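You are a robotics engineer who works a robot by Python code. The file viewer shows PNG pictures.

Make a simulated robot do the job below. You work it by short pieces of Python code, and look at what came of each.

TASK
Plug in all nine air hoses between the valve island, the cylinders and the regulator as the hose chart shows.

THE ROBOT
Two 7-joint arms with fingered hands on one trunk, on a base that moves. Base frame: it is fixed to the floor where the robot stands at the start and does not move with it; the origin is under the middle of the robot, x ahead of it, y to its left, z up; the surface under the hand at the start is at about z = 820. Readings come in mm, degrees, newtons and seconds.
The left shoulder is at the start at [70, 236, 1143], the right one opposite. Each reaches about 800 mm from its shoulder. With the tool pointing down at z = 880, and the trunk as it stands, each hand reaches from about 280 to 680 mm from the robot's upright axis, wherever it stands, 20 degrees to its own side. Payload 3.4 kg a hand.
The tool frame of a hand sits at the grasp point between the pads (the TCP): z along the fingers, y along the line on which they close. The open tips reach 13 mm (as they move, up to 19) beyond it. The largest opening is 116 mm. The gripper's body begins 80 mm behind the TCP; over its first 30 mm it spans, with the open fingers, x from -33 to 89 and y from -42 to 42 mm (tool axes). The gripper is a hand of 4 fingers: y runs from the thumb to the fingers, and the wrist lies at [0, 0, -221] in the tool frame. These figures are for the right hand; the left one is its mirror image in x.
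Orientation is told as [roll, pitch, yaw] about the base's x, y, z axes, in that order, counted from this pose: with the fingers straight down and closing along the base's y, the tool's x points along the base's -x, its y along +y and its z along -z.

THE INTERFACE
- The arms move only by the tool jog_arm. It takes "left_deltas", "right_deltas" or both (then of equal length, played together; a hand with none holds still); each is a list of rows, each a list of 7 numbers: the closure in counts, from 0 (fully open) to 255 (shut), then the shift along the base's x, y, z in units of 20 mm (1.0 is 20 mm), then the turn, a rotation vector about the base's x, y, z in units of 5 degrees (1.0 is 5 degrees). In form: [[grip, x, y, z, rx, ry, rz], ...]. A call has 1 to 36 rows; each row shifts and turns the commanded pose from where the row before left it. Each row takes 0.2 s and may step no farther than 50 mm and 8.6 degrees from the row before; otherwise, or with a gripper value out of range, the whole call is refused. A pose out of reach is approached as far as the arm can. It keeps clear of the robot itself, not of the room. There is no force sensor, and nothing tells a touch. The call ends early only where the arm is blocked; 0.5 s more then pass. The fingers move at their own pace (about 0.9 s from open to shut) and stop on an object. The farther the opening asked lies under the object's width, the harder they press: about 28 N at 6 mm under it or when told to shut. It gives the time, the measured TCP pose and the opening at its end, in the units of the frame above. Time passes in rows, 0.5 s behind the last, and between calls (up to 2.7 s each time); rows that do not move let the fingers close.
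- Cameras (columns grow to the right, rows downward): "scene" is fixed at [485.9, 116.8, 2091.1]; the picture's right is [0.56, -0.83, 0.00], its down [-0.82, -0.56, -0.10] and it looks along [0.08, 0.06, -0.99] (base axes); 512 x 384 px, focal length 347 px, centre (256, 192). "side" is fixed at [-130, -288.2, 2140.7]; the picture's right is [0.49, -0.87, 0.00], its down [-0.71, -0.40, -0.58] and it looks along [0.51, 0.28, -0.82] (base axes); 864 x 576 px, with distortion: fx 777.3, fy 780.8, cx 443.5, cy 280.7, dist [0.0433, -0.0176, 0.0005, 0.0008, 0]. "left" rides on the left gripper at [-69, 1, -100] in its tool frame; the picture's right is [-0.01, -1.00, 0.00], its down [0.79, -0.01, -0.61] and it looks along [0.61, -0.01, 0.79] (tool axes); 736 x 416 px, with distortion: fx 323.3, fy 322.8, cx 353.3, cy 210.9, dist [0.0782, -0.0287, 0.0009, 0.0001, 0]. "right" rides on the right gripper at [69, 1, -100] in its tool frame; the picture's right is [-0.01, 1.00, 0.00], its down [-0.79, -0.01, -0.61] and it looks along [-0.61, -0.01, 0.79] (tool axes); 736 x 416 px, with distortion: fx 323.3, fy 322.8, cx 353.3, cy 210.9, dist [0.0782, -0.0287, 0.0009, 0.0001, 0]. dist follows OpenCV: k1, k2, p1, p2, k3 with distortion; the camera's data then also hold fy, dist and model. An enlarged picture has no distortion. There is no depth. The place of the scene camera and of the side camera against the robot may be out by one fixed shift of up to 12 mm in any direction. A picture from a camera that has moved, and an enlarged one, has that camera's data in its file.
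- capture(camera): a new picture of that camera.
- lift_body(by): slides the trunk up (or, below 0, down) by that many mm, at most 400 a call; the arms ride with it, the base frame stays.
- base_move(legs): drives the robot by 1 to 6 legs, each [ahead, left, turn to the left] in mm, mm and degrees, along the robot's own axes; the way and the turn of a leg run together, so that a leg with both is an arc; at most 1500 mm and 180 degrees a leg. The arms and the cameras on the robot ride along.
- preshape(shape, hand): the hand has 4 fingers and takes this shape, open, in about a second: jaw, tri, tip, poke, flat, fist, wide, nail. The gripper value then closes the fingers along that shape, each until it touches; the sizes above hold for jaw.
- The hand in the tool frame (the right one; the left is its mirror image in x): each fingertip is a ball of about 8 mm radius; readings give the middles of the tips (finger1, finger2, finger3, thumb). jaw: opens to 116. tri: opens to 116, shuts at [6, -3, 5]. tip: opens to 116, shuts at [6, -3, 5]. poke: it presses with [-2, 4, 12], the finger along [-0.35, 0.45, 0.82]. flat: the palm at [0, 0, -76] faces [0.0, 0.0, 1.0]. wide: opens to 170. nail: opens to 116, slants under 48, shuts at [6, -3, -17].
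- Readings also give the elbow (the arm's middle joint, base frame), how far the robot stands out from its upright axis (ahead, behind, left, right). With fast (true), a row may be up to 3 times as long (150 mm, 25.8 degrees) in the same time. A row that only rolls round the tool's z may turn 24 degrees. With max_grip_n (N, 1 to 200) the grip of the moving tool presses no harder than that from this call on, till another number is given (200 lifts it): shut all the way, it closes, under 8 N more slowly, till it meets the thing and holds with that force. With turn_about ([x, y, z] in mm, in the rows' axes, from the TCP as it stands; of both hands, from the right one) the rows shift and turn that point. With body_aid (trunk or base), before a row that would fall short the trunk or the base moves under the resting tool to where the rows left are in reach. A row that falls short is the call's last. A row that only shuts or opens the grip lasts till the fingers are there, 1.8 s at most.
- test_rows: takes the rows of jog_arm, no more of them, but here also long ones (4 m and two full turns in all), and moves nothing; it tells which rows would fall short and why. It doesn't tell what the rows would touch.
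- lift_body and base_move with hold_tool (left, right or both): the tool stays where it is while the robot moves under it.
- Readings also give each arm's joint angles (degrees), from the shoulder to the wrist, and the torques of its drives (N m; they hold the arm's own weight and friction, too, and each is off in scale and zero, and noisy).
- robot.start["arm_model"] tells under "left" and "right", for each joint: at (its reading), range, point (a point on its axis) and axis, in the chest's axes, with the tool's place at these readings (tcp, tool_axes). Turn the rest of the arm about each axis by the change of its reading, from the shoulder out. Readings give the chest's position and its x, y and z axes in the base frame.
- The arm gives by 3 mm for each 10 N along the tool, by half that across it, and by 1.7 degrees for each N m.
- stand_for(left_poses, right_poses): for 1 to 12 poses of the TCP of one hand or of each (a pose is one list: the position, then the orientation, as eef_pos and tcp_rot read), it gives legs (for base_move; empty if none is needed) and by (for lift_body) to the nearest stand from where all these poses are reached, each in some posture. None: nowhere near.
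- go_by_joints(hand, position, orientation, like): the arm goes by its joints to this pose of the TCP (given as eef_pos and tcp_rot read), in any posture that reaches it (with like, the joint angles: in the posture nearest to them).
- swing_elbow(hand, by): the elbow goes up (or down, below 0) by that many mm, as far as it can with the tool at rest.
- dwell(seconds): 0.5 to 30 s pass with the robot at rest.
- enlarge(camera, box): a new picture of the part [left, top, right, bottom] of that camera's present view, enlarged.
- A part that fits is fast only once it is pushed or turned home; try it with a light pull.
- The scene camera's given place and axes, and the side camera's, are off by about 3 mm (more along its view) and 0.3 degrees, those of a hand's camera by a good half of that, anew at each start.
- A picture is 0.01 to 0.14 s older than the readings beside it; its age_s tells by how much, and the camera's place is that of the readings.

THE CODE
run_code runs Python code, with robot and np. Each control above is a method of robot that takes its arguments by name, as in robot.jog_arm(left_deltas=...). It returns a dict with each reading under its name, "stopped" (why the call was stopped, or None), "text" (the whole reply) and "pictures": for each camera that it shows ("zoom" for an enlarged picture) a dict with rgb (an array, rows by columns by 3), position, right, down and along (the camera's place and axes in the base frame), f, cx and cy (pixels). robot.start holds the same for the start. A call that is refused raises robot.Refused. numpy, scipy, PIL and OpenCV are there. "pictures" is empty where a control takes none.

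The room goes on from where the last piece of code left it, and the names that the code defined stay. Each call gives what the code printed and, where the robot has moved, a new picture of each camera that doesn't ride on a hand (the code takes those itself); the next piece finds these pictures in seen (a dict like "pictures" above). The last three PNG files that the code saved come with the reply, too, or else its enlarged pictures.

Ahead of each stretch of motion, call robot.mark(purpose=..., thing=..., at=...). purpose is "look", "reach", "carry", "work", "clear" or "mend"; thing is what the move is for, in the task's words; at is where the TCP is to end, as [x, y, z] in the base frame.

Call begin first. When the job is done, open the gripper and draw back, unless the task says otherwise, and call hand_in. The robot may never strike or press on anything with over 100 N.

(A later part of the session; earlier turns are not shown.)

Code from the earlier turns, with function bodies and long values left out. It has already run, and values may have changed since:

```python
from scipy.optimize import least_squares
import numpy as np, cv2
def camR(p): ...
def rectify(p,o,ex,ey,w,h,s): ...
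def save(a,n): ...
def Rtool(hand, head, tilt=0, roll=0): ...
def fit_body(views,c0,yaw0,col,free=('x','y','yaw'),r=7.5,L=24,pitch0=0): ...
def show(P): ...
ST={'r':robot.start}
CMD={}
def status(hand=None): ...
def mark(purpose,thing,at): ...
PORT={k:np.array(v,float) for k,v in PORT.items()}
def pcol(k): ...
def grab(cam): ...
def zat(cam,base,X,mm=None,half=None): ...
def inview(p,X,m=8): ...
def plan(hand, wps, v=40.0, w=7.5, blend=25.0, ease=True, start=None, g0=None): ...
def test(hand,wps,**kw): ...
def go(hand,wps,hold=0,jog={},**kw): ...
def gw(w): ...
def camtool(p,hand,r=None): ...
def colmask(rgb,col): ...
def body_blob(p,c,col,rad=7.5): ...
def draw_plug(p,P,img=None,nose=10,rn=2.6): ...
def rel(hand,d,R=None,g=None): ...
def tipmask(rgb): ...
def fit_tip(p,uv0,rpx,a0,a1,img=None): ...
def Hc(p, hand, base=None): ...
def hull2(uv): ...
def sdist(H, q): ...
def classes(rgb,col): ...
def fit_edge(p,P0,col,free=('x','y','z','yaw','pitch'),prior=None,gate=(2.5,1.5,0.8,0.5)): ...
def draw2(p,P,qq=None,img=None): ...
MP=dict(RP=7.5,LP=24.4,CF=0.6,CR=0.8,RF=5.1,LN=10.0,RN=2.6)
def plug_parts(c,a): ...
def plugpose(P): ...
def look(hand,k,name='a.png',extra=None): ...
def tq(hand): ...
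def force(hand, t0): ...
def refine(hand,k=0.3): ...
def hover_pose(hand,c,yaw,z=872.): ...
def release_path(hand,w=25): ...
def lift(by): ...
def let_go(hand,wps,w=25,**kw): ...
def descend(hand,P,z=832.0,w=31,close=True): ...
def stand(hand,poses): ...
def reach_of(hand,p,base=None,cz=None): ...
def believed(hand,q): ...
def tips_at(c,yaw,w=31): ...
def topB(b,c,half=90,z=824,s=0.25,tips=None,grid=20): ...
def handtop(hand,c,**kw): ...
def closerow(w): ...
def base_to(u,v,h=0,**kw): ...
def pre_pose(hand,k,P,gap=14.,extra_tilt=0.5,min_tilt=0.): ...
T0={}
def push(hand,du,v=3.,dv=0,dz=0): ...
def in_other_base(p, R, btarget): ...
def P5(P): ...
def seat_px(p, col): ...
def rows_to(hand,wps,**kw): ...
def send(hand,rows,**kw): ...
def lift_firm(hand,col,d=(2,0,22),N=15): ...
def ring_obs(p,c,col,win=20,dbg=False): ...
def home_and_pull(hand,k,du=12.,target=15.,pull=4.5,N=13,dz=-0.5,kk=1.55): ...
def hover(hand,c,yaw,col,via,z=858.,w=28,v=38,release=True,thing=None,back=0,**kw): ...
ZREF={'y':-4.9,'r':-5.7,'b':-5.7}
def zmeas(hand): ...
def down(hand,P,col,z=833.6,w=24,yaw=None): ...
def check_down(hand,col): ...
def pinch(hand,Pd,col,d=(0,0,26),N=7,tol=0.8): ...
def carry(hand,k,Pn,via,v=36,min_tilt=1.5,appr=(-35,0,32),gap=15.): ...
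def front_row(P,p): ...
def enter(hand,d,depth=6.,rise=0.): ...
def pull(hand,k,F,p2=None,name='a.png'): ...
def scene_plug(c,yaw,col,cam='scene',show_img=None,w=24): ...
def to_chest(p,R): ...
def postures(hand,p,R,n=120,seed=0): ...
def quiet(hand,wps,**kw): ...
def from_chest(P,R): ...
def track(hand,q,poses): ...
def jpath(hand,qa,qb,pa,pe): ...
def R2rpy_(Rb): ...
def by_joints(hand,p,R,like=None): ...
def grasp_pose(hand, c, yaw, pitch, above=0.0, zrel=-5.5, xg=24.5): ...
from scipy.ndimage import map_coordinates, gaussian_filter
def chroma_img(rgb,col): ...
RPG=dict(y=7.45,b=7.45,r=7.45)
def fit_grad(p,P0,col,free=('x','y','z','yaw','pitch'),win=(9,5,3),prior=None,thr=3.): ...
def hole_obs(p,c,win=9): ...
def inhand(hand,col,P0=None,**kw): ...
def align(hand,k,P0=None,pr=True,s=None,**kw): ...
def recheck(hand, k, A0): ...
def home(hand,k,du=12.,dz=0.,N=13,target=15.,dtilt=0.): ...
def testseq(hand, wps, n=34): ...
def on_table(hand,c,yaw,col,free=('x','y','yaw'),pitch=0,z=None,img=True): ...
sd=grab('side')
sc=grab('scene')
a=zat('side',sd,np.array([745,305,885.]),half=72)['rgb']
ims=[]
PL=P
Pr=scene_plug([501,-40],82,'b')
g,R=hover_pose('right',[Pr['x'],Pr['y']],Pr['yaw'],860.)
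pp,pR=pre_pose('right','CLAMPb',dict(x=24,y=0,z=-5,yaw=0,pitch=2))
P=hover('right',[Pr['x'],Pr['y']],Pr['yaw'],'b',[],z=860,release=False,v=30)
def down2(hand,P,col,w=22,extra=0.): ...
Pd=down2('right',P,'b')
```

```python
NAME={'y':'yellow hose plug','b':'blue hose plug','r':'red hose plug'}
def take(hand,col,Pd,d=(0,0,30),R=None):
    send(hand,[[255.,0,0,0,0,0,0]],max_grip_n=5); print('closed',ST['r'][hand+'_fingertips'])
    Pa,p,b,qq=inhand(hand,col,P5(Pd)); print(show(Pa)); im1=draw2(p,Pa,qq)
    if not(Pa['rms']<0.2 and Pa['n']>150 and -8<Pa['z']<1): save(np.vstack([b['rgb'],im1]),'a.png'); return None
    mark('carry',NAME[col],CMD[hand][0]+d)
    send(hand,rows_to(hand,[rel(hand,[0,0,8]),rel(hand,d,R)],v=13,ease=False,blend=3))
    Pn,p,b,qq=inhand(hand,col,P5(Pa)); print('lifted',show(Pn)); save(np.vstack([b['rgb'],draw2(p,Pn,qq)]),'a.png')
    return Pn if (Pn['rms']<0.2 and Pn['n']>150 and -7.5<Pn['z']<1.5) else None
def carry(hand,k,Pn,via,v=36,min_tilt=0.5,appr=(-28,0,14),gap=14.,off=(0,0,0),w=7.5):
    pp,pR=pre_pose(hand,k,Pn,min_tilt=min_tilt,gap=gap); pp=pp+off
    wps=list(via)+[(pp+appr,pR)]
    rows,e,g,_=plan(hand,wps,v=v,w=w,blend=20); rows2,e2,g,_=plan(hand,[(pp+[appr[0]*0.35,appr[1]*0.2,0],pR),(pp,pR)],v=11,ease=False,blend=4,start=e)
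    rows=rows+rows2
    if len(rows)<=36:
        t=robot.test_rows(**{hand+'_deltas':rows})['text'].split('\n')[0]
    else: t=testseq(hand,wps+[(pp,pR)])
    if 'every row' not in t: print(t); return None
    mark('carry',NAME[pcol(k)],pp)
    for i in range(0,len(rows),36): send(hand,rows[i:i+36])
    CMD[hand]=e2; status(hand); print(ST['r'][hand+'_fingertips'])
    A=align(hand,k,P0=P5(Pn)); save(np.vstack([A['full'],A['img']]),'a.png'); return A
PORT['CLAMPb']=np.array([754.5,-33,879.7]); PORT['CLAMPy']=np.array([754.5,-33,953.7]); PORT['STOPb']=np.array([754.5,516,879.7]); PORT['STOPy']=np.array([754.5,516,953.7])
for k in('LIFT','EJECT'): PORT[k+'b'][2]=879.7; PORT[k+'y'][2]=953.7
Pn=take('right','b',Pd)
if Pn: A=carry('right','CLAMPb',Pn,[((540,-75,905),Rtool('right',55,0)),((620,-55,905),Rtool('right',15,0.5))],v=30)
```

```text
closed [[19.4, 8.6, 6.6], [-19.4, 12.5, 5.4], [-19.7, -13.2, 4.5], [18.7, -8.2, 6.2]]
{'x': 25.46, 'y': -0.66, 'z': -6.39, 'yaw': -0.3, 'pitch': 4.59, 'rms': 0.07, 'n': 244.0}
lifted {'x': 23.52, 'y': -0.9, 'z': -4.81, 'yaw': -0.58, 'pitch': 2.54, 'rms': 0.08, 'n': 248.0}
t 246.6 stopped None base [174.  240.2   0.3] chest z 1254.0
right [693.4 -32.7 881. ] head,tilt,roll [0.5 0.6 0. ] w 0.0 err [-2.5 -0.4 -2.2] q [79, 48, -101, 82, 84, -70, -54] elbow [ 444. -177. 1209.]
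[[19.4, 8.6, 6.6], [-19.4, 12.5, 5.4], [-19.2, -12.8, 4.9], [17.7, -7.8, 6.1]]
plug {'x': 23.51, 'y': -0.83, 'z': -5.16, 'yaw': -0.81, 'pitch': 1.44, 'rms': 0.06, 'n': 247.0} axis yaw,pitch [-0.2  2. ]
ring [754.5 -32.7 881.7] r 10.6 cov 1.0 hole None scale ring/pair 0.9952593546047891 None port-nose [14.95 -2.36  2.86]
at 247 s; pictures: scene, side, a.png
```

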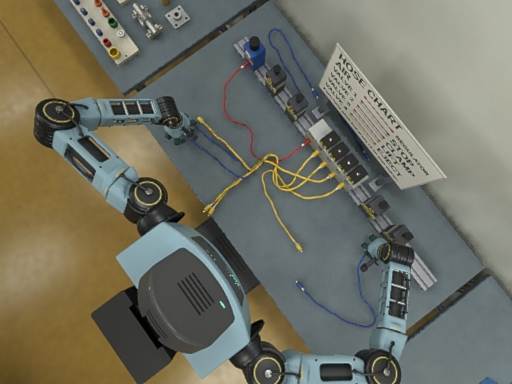

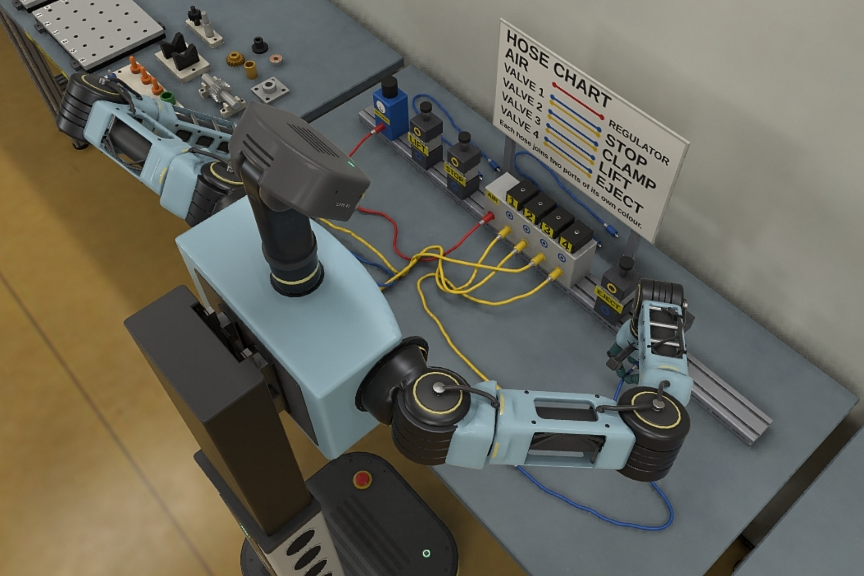

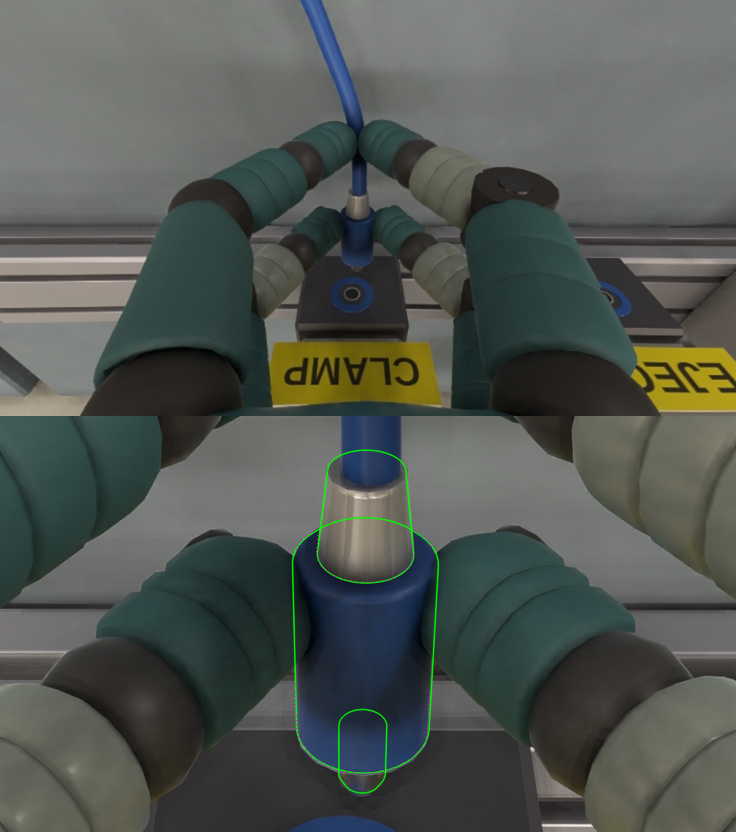

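```python
def hole_obs(p,c,win=9):
    s=0.05; n=int(2*win/s); o=c+np.array([0,win,win])
    im=rectify(p,o,[0,-1,0],[0,0,-1],n,n,s); g=gaussian_filter(im.astype(np.float32).mean(2),2)
    yy,xx=np.mgrid[-100:101,-100:101]; rr=np.hypot(xx,yy)*s; o_=(rr>3.3)&(rr<4.0)
    K=(rr<2.8)/-(rr<2.8).sum()+o_/o_.sum()
    sc=cv2.filter2D(np.log(g+10),-1,K.astype(np.float32),borderType=cv2.BORDER_REPLICATE)
    yy,xx=np.mgrid[:n,:n]; sc[np.hypot(xx-n/2,yy-n/2)*s>4]=-9
    iy,ix=np.unravel_index(sc.argmax(),sc.shape)
    c0=np.array([ix,iy],float); ts=np.arange(2.2,3.9,0.02)/s; pts=[]
    for a in np.radians(np.arange(0,360,4)):
        q=c0+ts[:,None]*[np.cos(a),np.sin(a)]; v=map_coordinates(g,[q[:,1],q[:,0]],order=1,mode='nearest'); d=gaussian_filter(np.gradient(v),4); j=d.argmax()
        if v[j:].max()-v[:j+1].min()>10 and 0<j<len(ts)-1: pts.append(q[j]*s)
    if len(pts)<25: return None
    pts=np.array(pts); r=least_squares(lambda v:np.linalg.norm(pts-v[:2],axis=1)-v[2],[*(c0*s),3.2],loss='cauchy',f_scale=0.06); v=r.x
    if not 2.5<v[2]<4: return None
    return dict(X=o+np.array([0,-v[0],-v[1]]),r=v[2],cov=(np.abs(r.fun)<0.15).sum()/90,im=cv2.circle(im.copy(),(int(v[0]/s),int(v[1]/s)),int(v[2]/s),(0,255,0),1))
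def recheck(hand,k,A0):
    col=pcol(k); P,p,b,qq=inhand(hand,col,P5(A0['P'])); bb=grab(hand); M=camR(bb).T@camR(b)
    c,a=plugpose(P); tip=M@(c+a*(MP['LP']/2+MP['LN'])-b['position'])
    port=A0['cam']+A0['port']; pz=zat(hand,bb,port,mm=26); h=hole_obs(pz,port); d=ring_obs(pz,port,col)
    print('plug',show(P),'dead reckoned',(port-bb['position']-tip).round(2))
    out=dict(A0); out.update(P=P,d=port-bb['position']-tip,ok=False); ss=[]
    if d is not None and d['cov']>0.4:
        print('ring r',round(d['r'],2),'cov',round(d['cov'],2),'seen',(d['X']-bb['position']-tip).round(2)); X=d['X']; out['ok']=True
        ss.append(A0['ring']['r']*A0['s']/d['r'])
    if h is not None and h['cov']>0.45 and abs(h['r']-3.25)<0.2:
        print('hole r',round(h['r'],2),'cov',round(h['cov'],2),'seen',(h['X']-bb['position']-tip).round(2)); X=h['X']; out['ok']=True
    if out['ok']:
        s=1+0.5*np.clip(ss[0]-1,-0.015,0.015) if ss else 1.
        out['d']=(X-bb['position'])*s-tip
    print('d',out['d'].round(2)); save(np.vstack([pz['rgb'],draw2(p,P,qq)]),'a.png'); return out
def closein(hand,k,A,gap=6.5):
    mark('work',NAME[pcol(k)],CMD[hand][0]+A['d']+[9,0,0])
    go(hand,[rel(hand,[A['d'][0]-gap,A['d'][1],A['d'][2]])],v=5,ease=False); return recheck(hand,k,A)
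A2=closein('right','CLAMPb',A); status('right')
```

```text
plug {'x': 23.51, 'y': -0.84, 'z': -5.21, 'yaw': -0.91, 'pitch': 1.24, 'rms': 0.06, 'n': 240.0} dead reckoned [ 6.8  -1.74  1.46]
ring r 10.58 cov 0.82 seen [ 6.8  -0.27  0.96]
hole r 3.27 cov 1.0 seen [ 6.8  -0.28  0.85]
d [ 6.74 -0.28  0.9 ]
t 247.5 stopped None base [174.  240.2   0.3] chest z 1254.0
right [701.2 -34.3 881.7] head,tilt,roll [0.5 0.6 0. ] w 0.0 err [-3.2  0.4 -4.4] q [79, 47, -100, 80, 85, -70, -55] elbow [ 447. -175. 1207.]
at 247 s; pictures: scene, side, a.png
```

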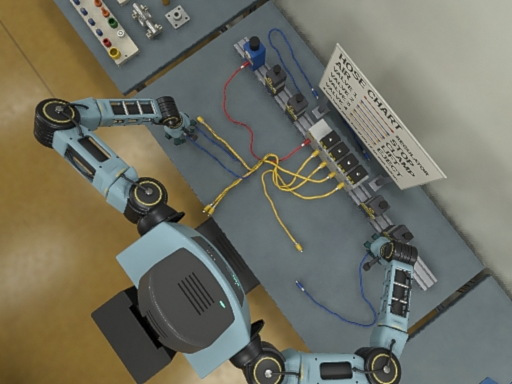

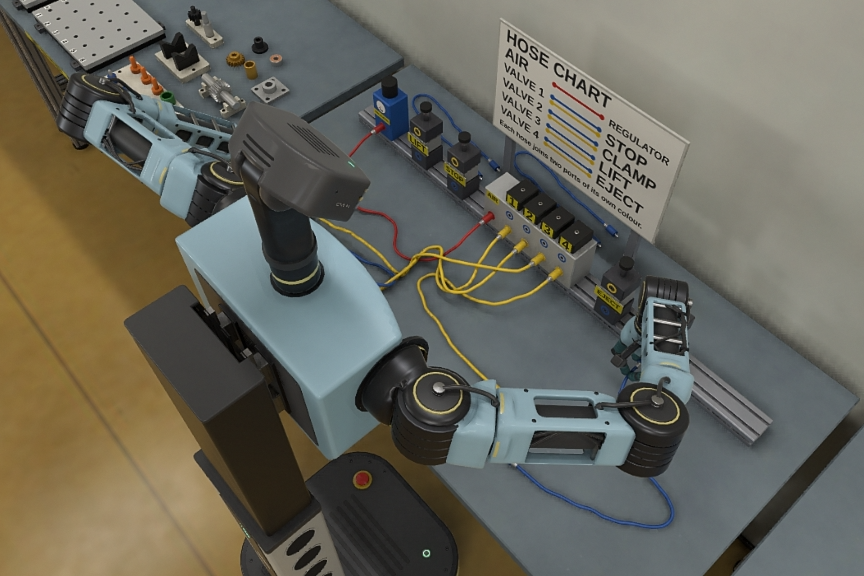

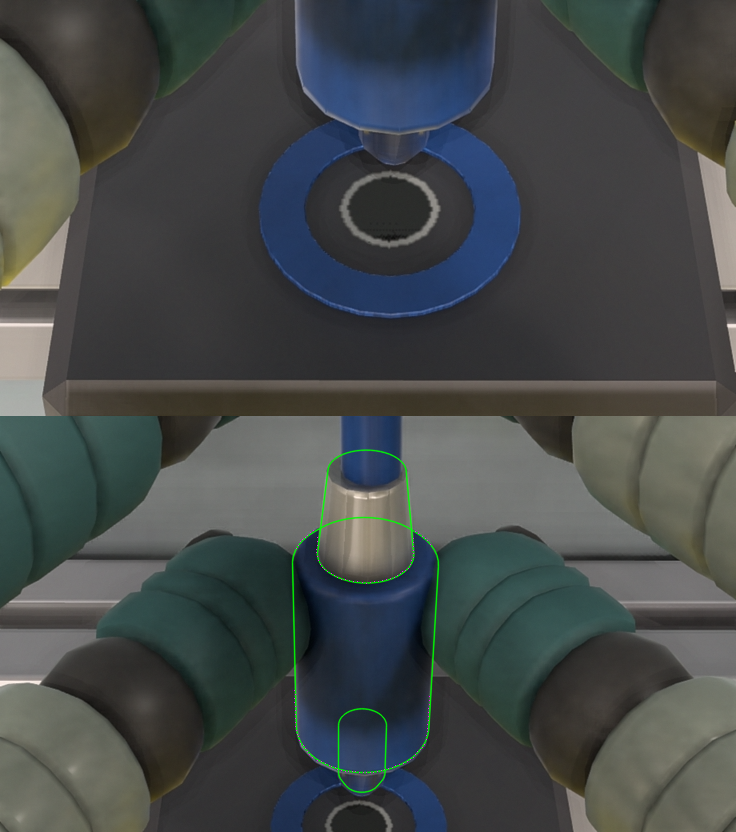

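```python
F=enter('right',A2['d'],depth=6.5,rise=0.3); p1,b1=look('right','CLAMPb in')
```

```text
t 248.9 stopped None base [173.9 240.2   0.2] chest z 1258.5
right [714.2 -36.2 884.2] head,tilt,roll [0.7 0.4 0. ] w 0.0 err [-3.4 -1.3 -3.1] q [78, 44, -100, 75, 86, -70, -58] elbow [ 452. -164. 1209.]
[[19.4, 8.6, 6.6], [-18.6, 13.6, 6.1], [-19.2, -12.8, 4.9], [17.7, -7.8, 6.1]] F [ 7.3 -0.6  0.3]
at 249 s; pictures: scene, side, a.png
```

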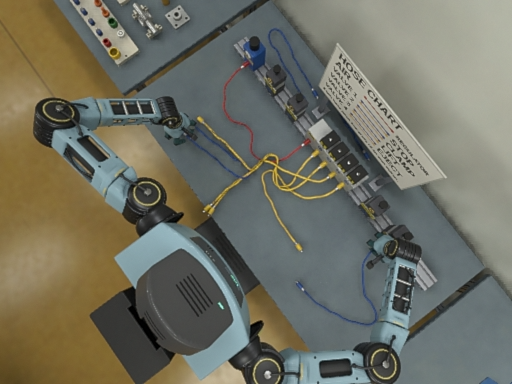

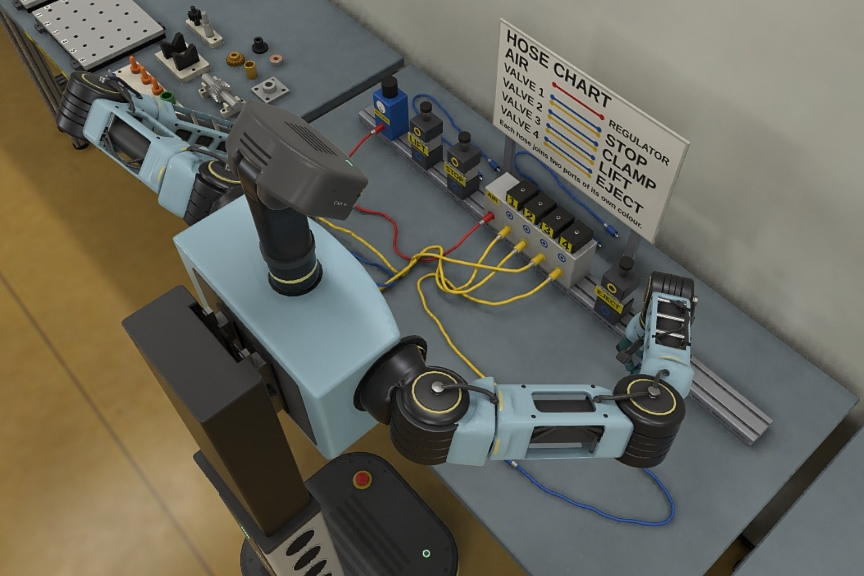

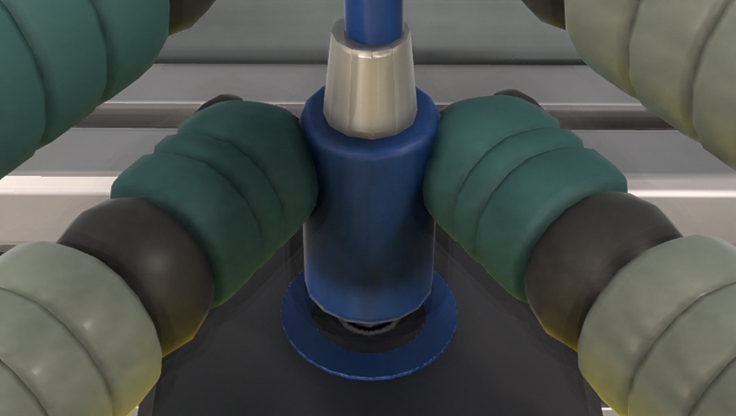

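```python
F,p2=home('right','CLAMPb',du=12.,dz=0.2,dtilt=0.8,target=17)
F2=pull('right','CLAMPb',F,p2)
```

```text
home F [18.4 -1.6  1.5] [719.2 -36.4 884.5] [1.  0.8 0. ]
push -12.0 F [-4.1 -0.1  1. ] tcp [716.7 -35.6 883.1] None
at 251 s; pictures: scene, side, a.png
```

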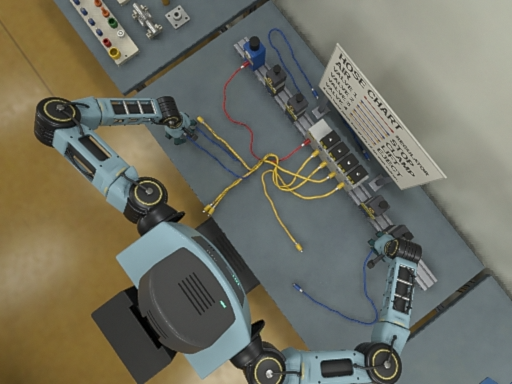

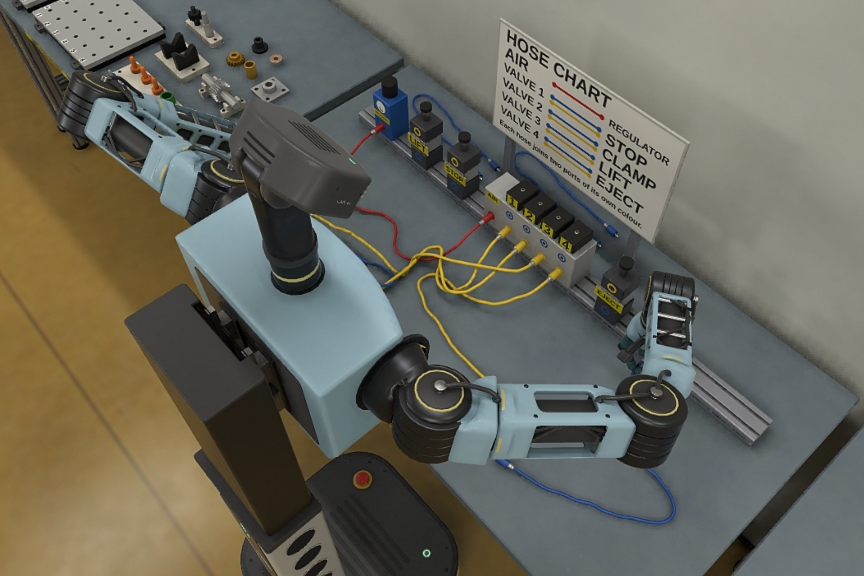

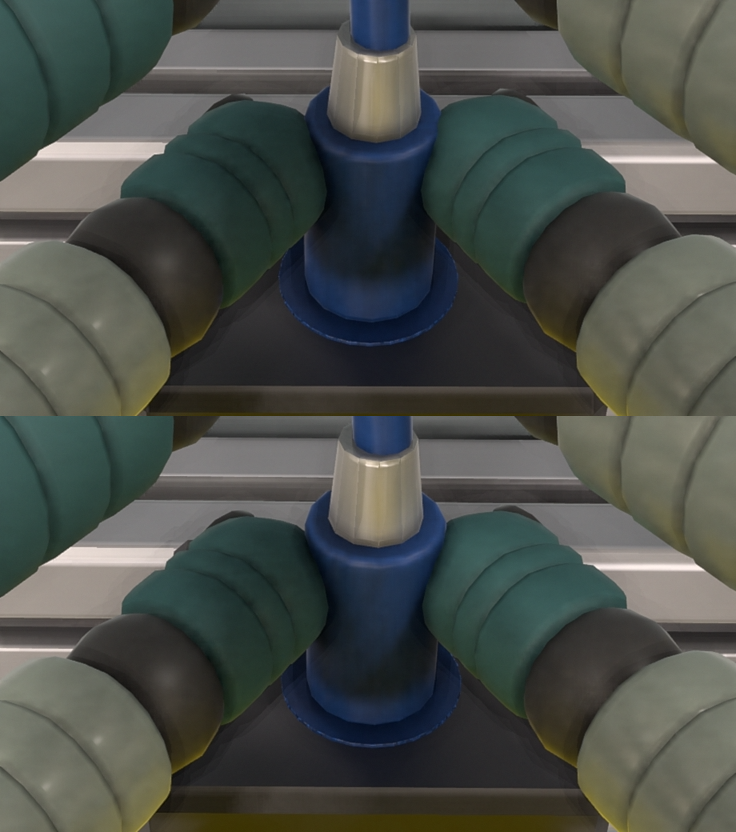

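```python
p0,Rc=CMD['right']; BT=(180,325,0)
e,Re=in_other_base([660,215,965],Rtool('right',0,0.5),BT)
wps=[(p0+[-12,0,22],Rc,gw(25)),(p0+[-55,15,65],Rc,gw(24)),(e,Re,gw(24))]
print(quiet('right',wps,v=38,blend=15))
mark('clear','blue hose plug',e); let_go('right',wps,v=38,blend=15)
mark('mend','yellow hose plug',[660,215,965]); base_to(*BT,hold_tool='left'); status()
g,Rg=grasp_pose('right',[740.5,304,883.5],0,0.5,above=32,zrel=-5,xg=24.5)
wps=[(g+[-22,-15,28],Rg,gw(23)),(g+[-4,0,0],Rg,gw(23))]
print(testseq('right',wps+[(g-[0,0,32],Rg),(g+[8,0,-32],Rg)]))
go('right',wps,v=30,blend=10); status('right'); print(refine('right',0.6))
b=believed('right',grab('right')); p=believed('right',zat('right',b,np.array([740.5,304,883.5]),mm=45))
P0=fit_body([p],np.array([740.5,304,883.5]),0,'y',('x','y'),r=7.5,L=23.7); print(show(P0))
P,qq=fit_grad(p,dict(P5(P0)),'y',win=(12,6,3)); print(show(P)); save(np.vstack([b['rgb'],draw2(p,P,qq)]),'a.png')
```

```text
8 every row is in reach
t 257.3 stopped None base [182.4 323.6  -0.1] chest z 1253.5
left [416.3 696.  859.6] head,tilt,roll [104.   -1.6   0.2] w 27.4 err [ 0.6  0.9 -0.7] q [55, 104, -100, 135, -117, 52, -127] elbow [ 217.  832. 1272.]
right [656.5 214.6 964.3] head,tilt,roll [0.  0.7 0.1] w 23.8 err [-1.2 -0.2 -0.4] q [87, 33, -98, 96, 86, -80, -27] elbow [ 491.  -41. 1237.]
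4 every row is in reach
t 259.2 stopped None base [182.3 323.6  -0.1] chest z 1253.5
right [711.8 302.8 918.6] head,tilt,roll [0.  0.7 0.1] w 23.8 err [-0.2 -1.2 -1.7] q [81, 9, -97, 64, 85, -78, -34] elbow [ 521.   72. 1207.]
[-0.3 -0.3 -1.9]
{'x': 742.22, 'y': 301.48, 'z': 883.5, 'yaw': 0.0, 'pitch': 0.0, 'r': 7.5, 'L': 23.7, 'rms': 2.37}
{'x': 741.43, 'y': 301.66, 'z': 882.4, 'yaw': 1.57, 'pitch': 3.79, 'rms': 0.05, 'n': 326.0}
at 259 s; pictures: scene, side, a.png
```

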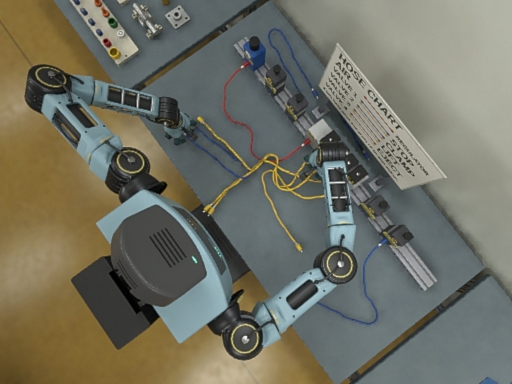

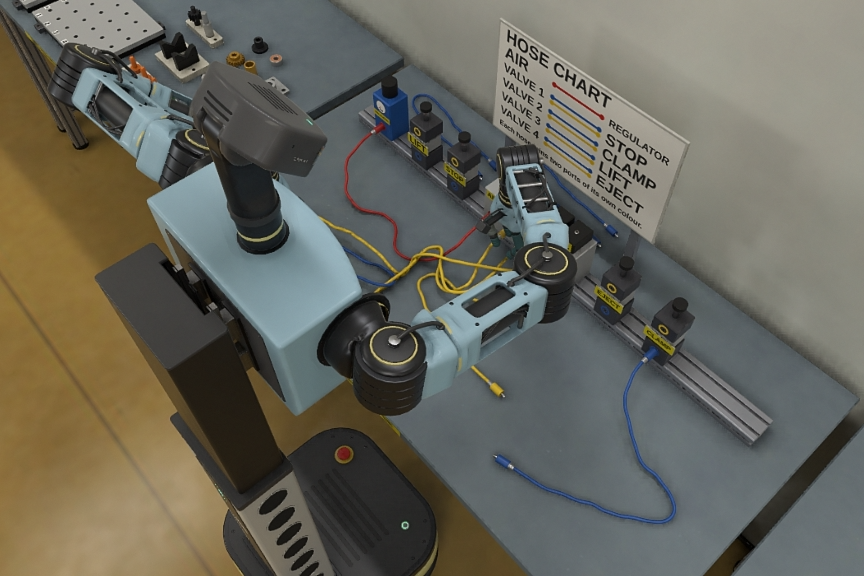

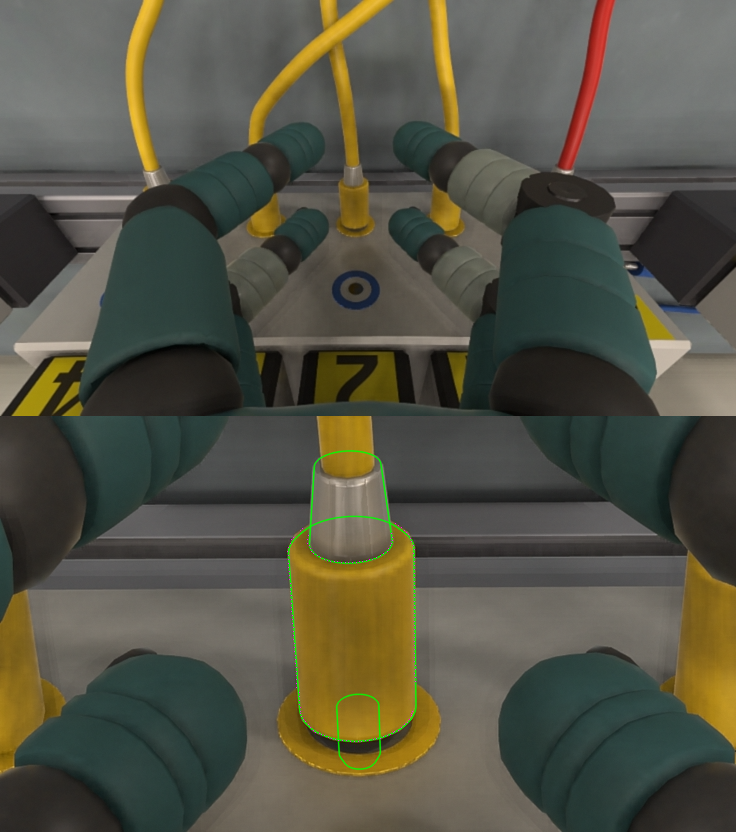

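```python
g,Rg=grasp_pose('right',[P['x'],P['y'],P['z']],0.5,1.5,zrel=-5,xg=25.5)
mark('mend','yellow hose plug',g)
go('right',[(g+[0,0,14],Rg,gw(22)),(g,Rg,gw(22))],v=11,ease=False,blend=4); T0['right']=tq('right'); status('right')
Pd,p,b,qq=inhand('right','y'); print(show(Pd)); save(np.vstack([b['rgb'],draw2(p,Pd,qq)]),'a.png')
if Pd['n']>150 and abs(Pd['y'])<2.2 and 22<Pd['x']<28 and -7.5<Pd['z']<-2.5:
    send('right',[[255.,0,0,0,0,0,0]],max_grip_n=10); print(force('right',T0['right']))
    F,p2=home('right','y2',du=9.,dz=0,target=17)
```

```text
t 260.7 stopped None base [182.4 323.6  -0.1] chest z 1257.0
right [715.1 301.8 886. ] head,tilt,roll [0.6 1.7 0.1] w 21.7 err [-0.7  0.3 -0.7] q [78, 8, -100, 61, 83, -73, -35] elbow [ 513.   79. 1194.]
{'x': 25.33, 'y': -0.94, 'z': -4.55, 'yaw': 0.93, 'pitch': 1.93, 'rms': 0.06, 'n': 356.0}
[-0.3  0.7  1.1]
home F [13.5  1.2  0.2] [717.3 302.5 886.3] [0.6 1.3 0.1]
push 2.5 F [17.3  2.  -1. ] tcp [718.7 301.5 886.2] None
at 264 s; pictures: scene, side, a.png
```

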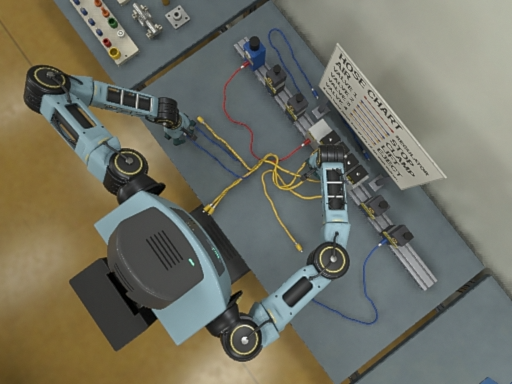

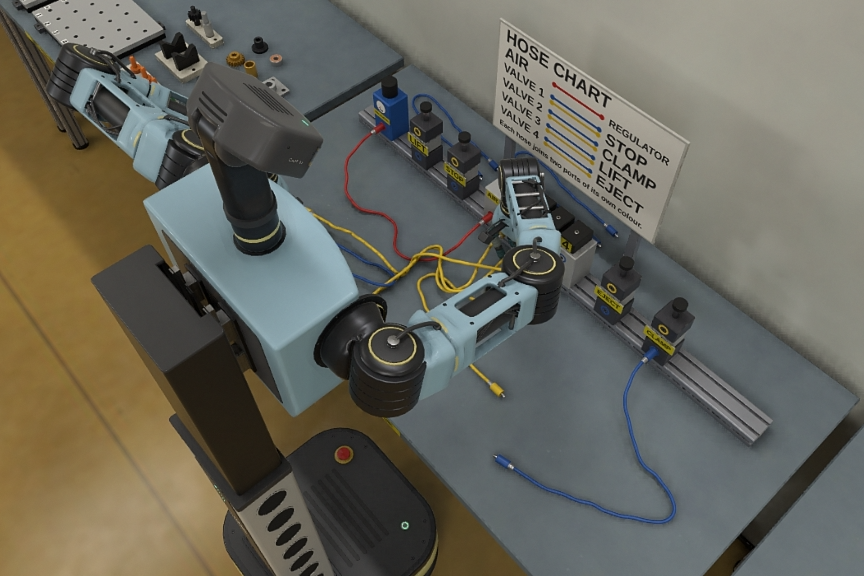

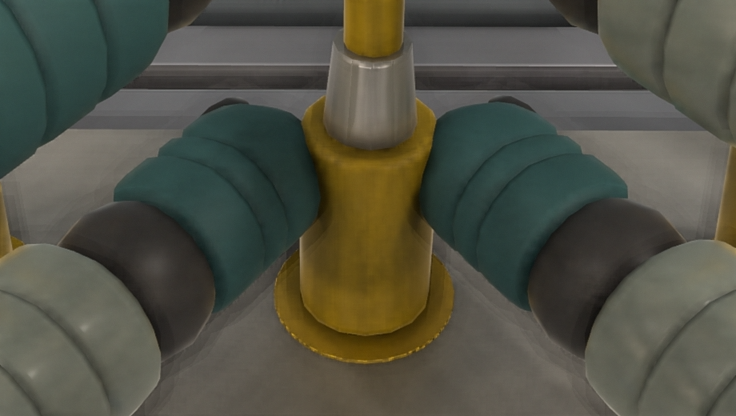

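```python
F=push('right',3.0,dv=-1.5); p2b,_=look('right','y2 home2',extra=p2['rgb'])
```

```text
push 3.0 F [21.4 -0.3 -0.7] tcp [720.1 301.5 887.5] None
at 265 s; pictures: scene, side, a.png
```

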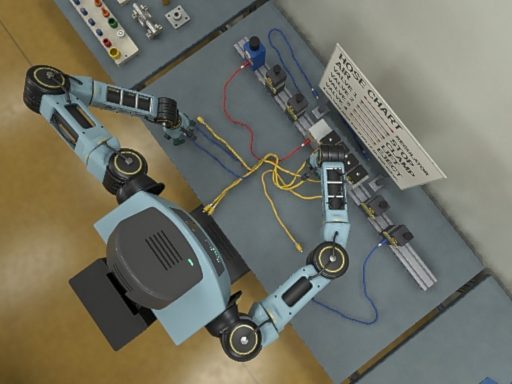

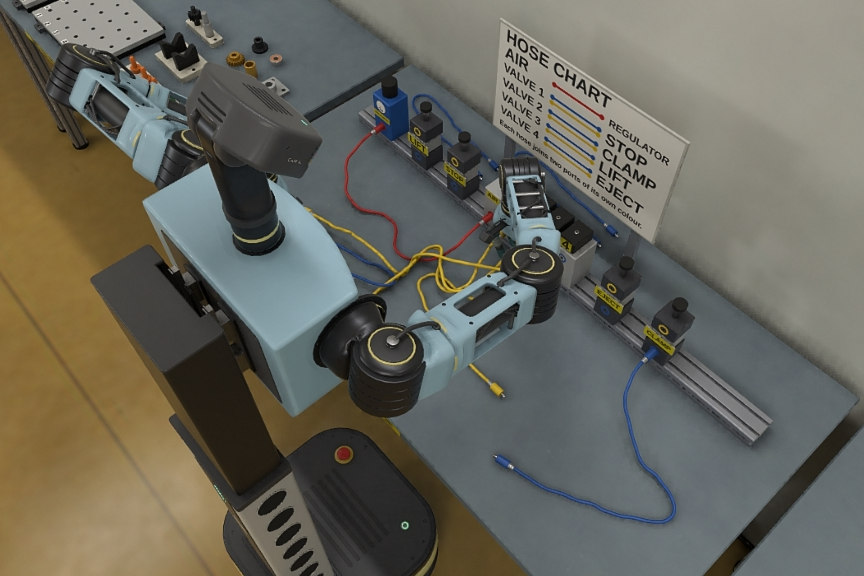

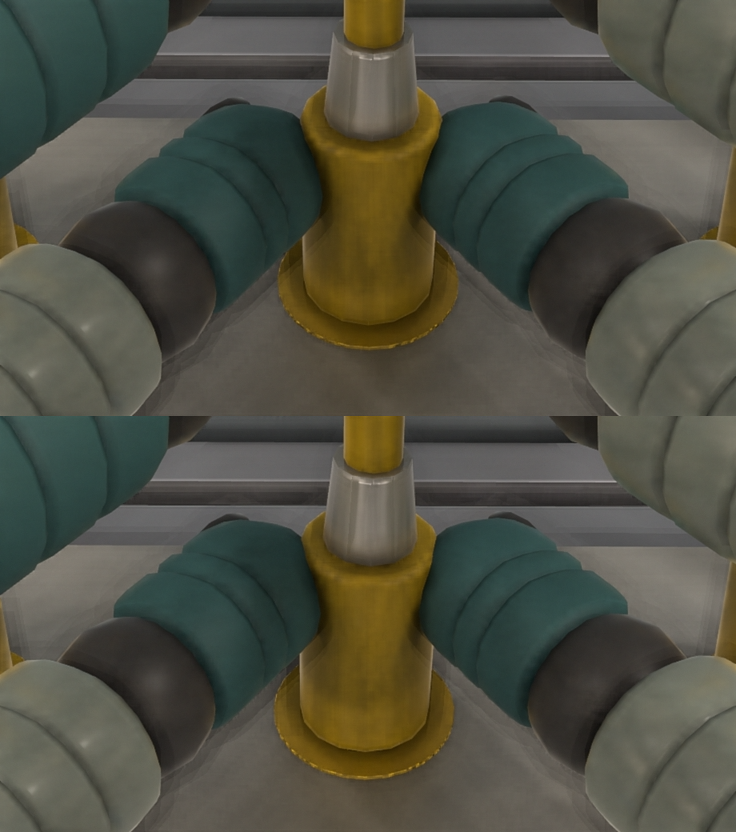

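```python
F2=pull('right','y2',F,p2b,name='b.png')
p0,Rc=CMD['right']; e=np.array([570,130,955.])
wps=[(p0+[-8,0,24],Rc,gw(24)),(p0+[-45,-15,68],Rc,gw(24)),(e,Rtool('right',-55,0),gw(26))]
print(quiet('right',wps,v=38,blend=15)); mark('clear','yellow hose plug',e); let_go('right',wps,w=24,v=38,blend=15); status()
print(refine('left',0.6))
P=on_table('left',[PL['x'],PL['y']],PL['yaw'],'b')
sd=grab('side'); save(zat('side',sd,np.array([745,305,885.]),half=72)['rgb'],'c.png')
```

```text
push -12.0 F [ 0.8 -1.8 -0.1] tcp [718.1 300.9 886.9] None
push -2.263157894736842 F [-4.  -3.1  0.5] tcp [717.8 300.9 886.9] None
11 every row is in reach
t 269.8 stopped None base [182.4 323.6  -0.1] chest z 1251.6
left [416.5 695.3 859.2] head,tilt,roll [104.   -1.7   0.3] w 27.4 err [ 0.9  0.1 -1.1] q [55, 105, -100, 135, -117, 53, -128] elbow [ 213.  831. 1270.]
right [569.1 129.1 955.8] head,tilt,roll [-55.    0.1   0.4] w 26.7 err [-0.9 -0.9  0.8] q [86, 58, -100, 122, 81, -80, 30] elbow [ 416. -132. 1236.]
[ 0.  -0.7 -0.9]
plug {'x': 412.76, 'y': 713.18, 'z': 828.0, 'yaw': 104.13, 'pitch': 0.0, 'rms': 0.12, 'n': 349.0} 
free {'x': 412.5, 'y': 714.17, 'z': 826.67, 'yaw': 104.13, 'pitch': 1.51, 'rms': 0.06, 'n': 330.0}
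at 270 s; pictures: scene, side, b.png, a.png, c.png
```

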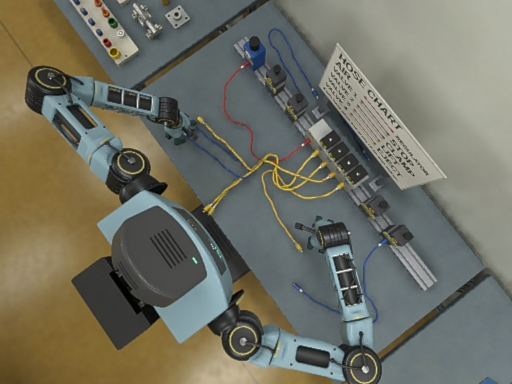

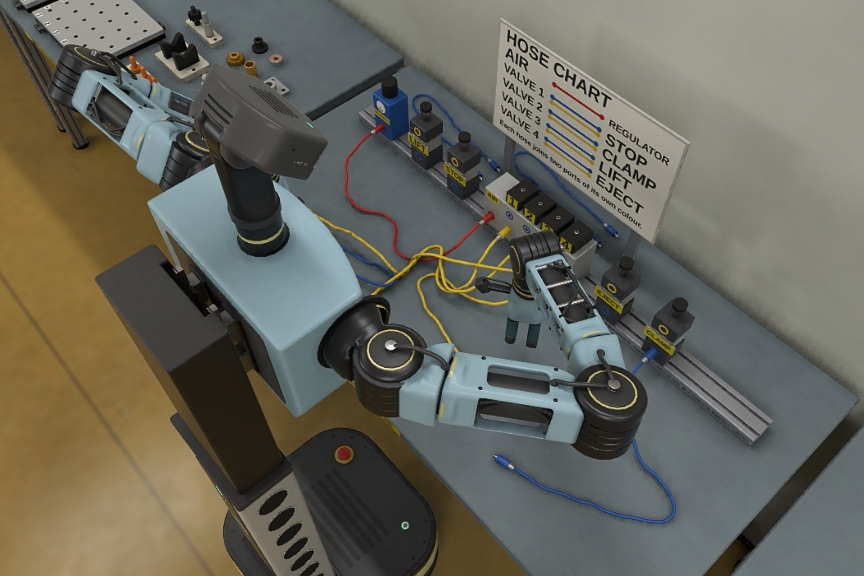

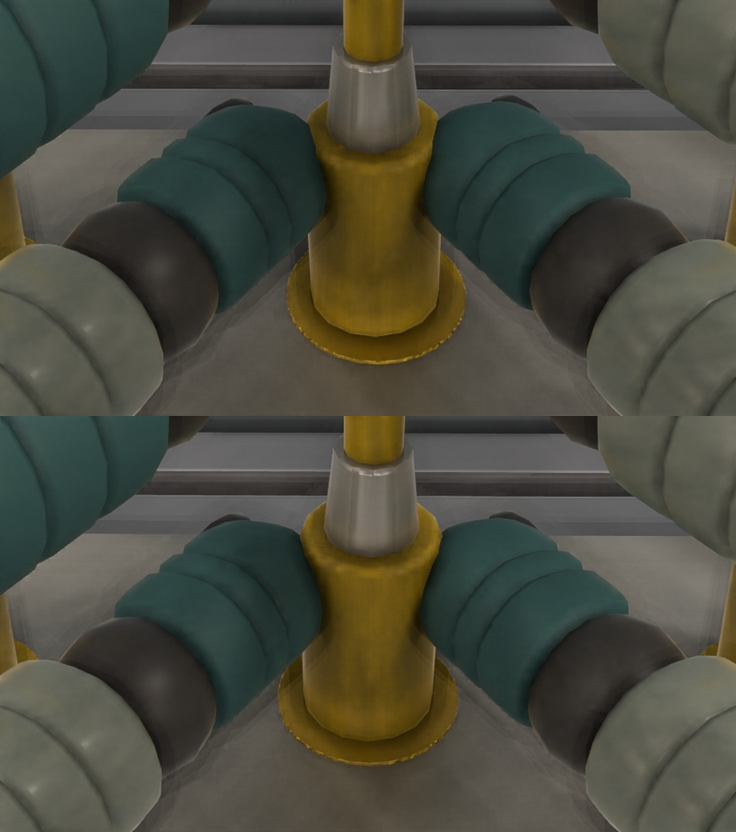

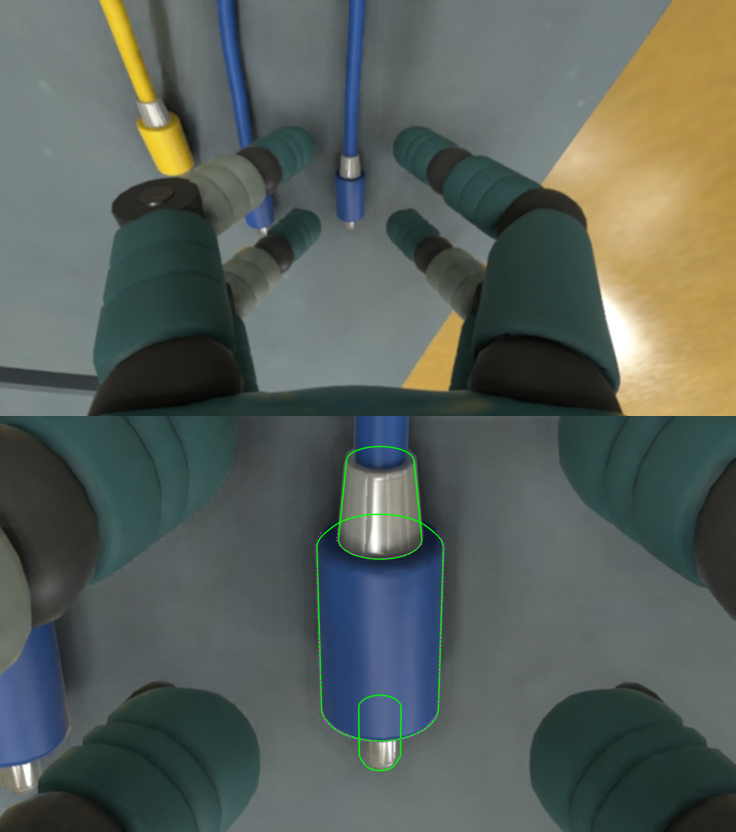

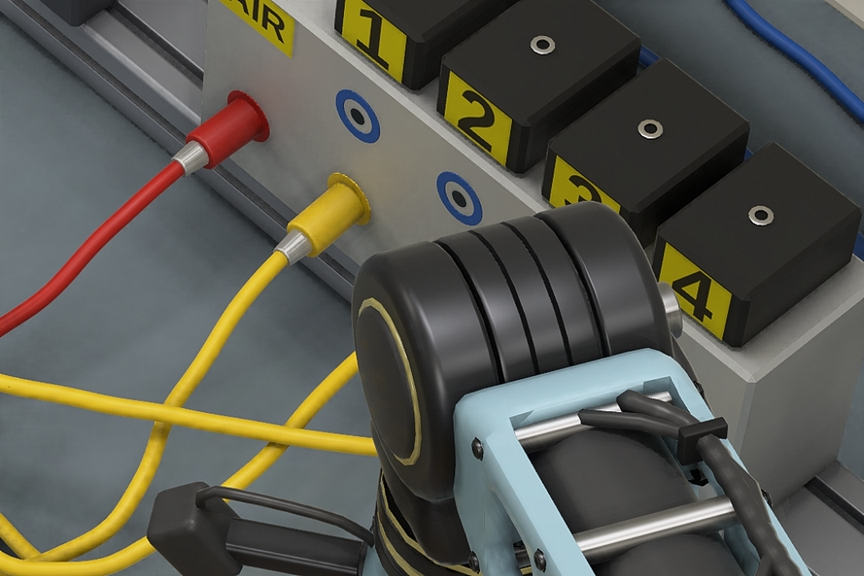

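```python
def flushview(keys,name='b.png'):
    sc=grab('scene'); ims=[]
    for k in keys:
        p=zat('scene',sc,PORT[k]-[12,0,0],half=43); im=np.ascontiguousarray(rectify(p,[775,PORT[k][1]+22,PORT[k][2]],[0,-1,0],[-1,0,0],220,300,0.2))
        cv2.putText(im,k,(4,292),0,0.6,(255,255,255),1); ims.append(im)
    save(np.hstack(ims),name)
flushview(['air','y1','y2','y3','y4','CLAMPb'])
g,R=hover_pose('left',[P['x'],P['y']],P['yaw'],833.)
pp,pR=pre_pose('left','b1',dict(x=24,y=0,z=-5,yaw=0,pitch=2))
via=[((490,640,925),Rtool('left',-225,0)),((520,540,955),Rtool('left',-170,0)),((540,420,965),Rtool('left',-105,0)),((615,350,965),Rtool('left',-35,0))]
t=testseq('left',[(g,R),(g+[0,0,30],R)]+via+[(pp+[-28,0,14],pR),(pp,pR),(pp+[24,0,0],pR)]); print(t)
if 'every row' in t:
    mark('reach','blue hose plug',g); Pd=down2('left',P,'b'); status('left')
```

```text
33 every row is in reach
down {'x': 26.41, 'y': 0.44, 'z': -7.58, 'yaw': 0.24, 'pitch': 3.68, 'rms': 0.06, 'n': 345.0} z 834.3 F [-0.5 -0.3 -3.9]
t 271.0 stopped None base [182.3 323.6  -0.1] chest z 1250.5
left [419.4 691.4 834.6] head,tilt,roll [104.1  -1.6   0.1] w 21.6 err [0.9 1.3 1.9] q [53, 99, -101, 131, -121, 50, -124] elbow [ 232.  837. 1258.]
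at 271 s; pictures: scene, side, b.png, a.png
```

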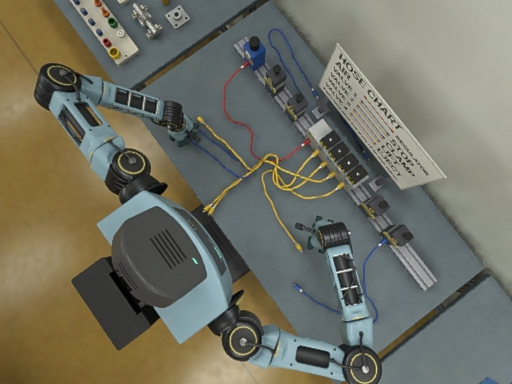

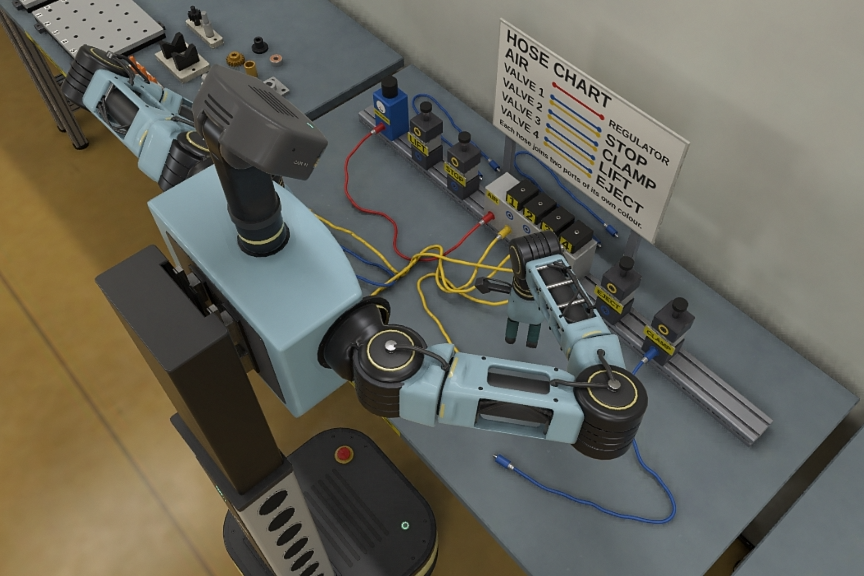

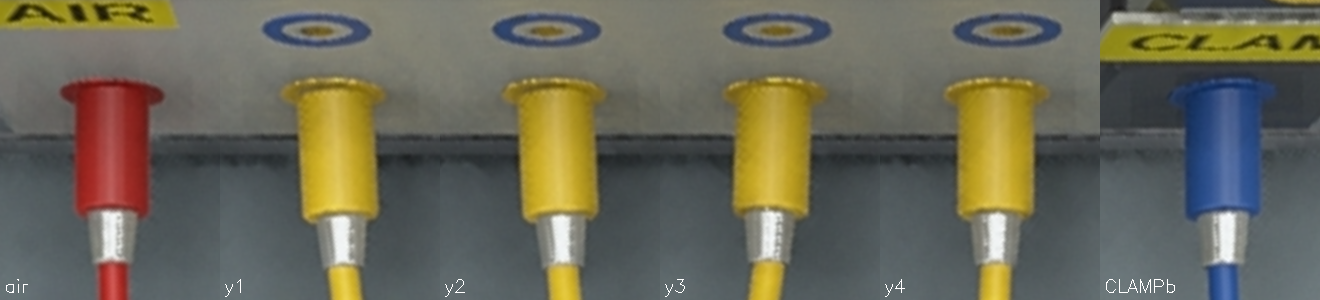

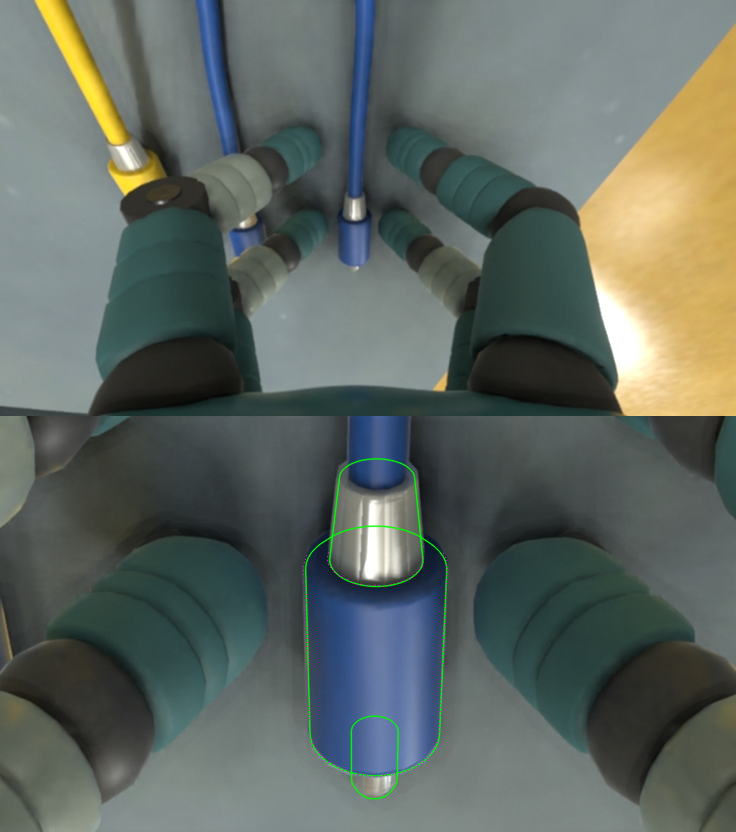

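```python
_inh=inhand
def inhand(hand,col,P0=None,**kw):
    RPG['b']=7.41 if hand=='left' else 7.5
    return _inh(hand,col,P0,**kw)
Pn=take('left','b',Pd)
if Pn: A=carry('left','b1',Pn,via,v=36,w=8.2,min_tilt=0.3,off=(1,-2,0))
```

```text
closed [[-19.4, 9.2, 5.6], [19.2, 16.6, 5.2], [19.4, -11.1, 4.9], [-19.5, -5.9, 6.2]]
{'x': 22.14, 'y': -2.36, 'z': -3.91, 'yaw': -0.1, 'pitch': 4.34, 'rms': 0.1, 'n': 265.0}
lifted {'x': 22.63, 'y': -2.27, 'z': -4.71, 'yaw': -0.39, 'pitch': 4.35, 'rms': 0.09, 'n': 258.0}
t 282.8 stopped None base [182.4 323.6  -0.1] chest z 1251.3
left [698.1 352.8 929.9] head,tilt,roll [0.3 0.6 0.4] w 0.0 err [ 0.2  0.7 -0.5] q [67, 13, -74, 73, -116, 93, 147] elbow [ 502.  591. 1150.]
[[-19.4, 9.2, 5.6], [19.0, 15.3, 4.7], [19.4, -11.1, 4.9], [-17.9, -6.0, 5.9]]
plug {'x': 22.2, 'y': -2.33, 'z': -5.38, 'yaw': -0.17, 'pitch': 2.93, 'rms': 0.06, 'n': 257.0} axis yaw,pitch [0.1 3.5]
ring [754.5 348.8 929.2] r 10.18 cov 1.0 hole (array([754.5, 348.8, 929.1]), np.float64(3.17)) scale ring/pair 1.0363330077893498 None port-nose [13.16 -0.69  1.17]
at 288 s; pictures: scene, side, a.png
```

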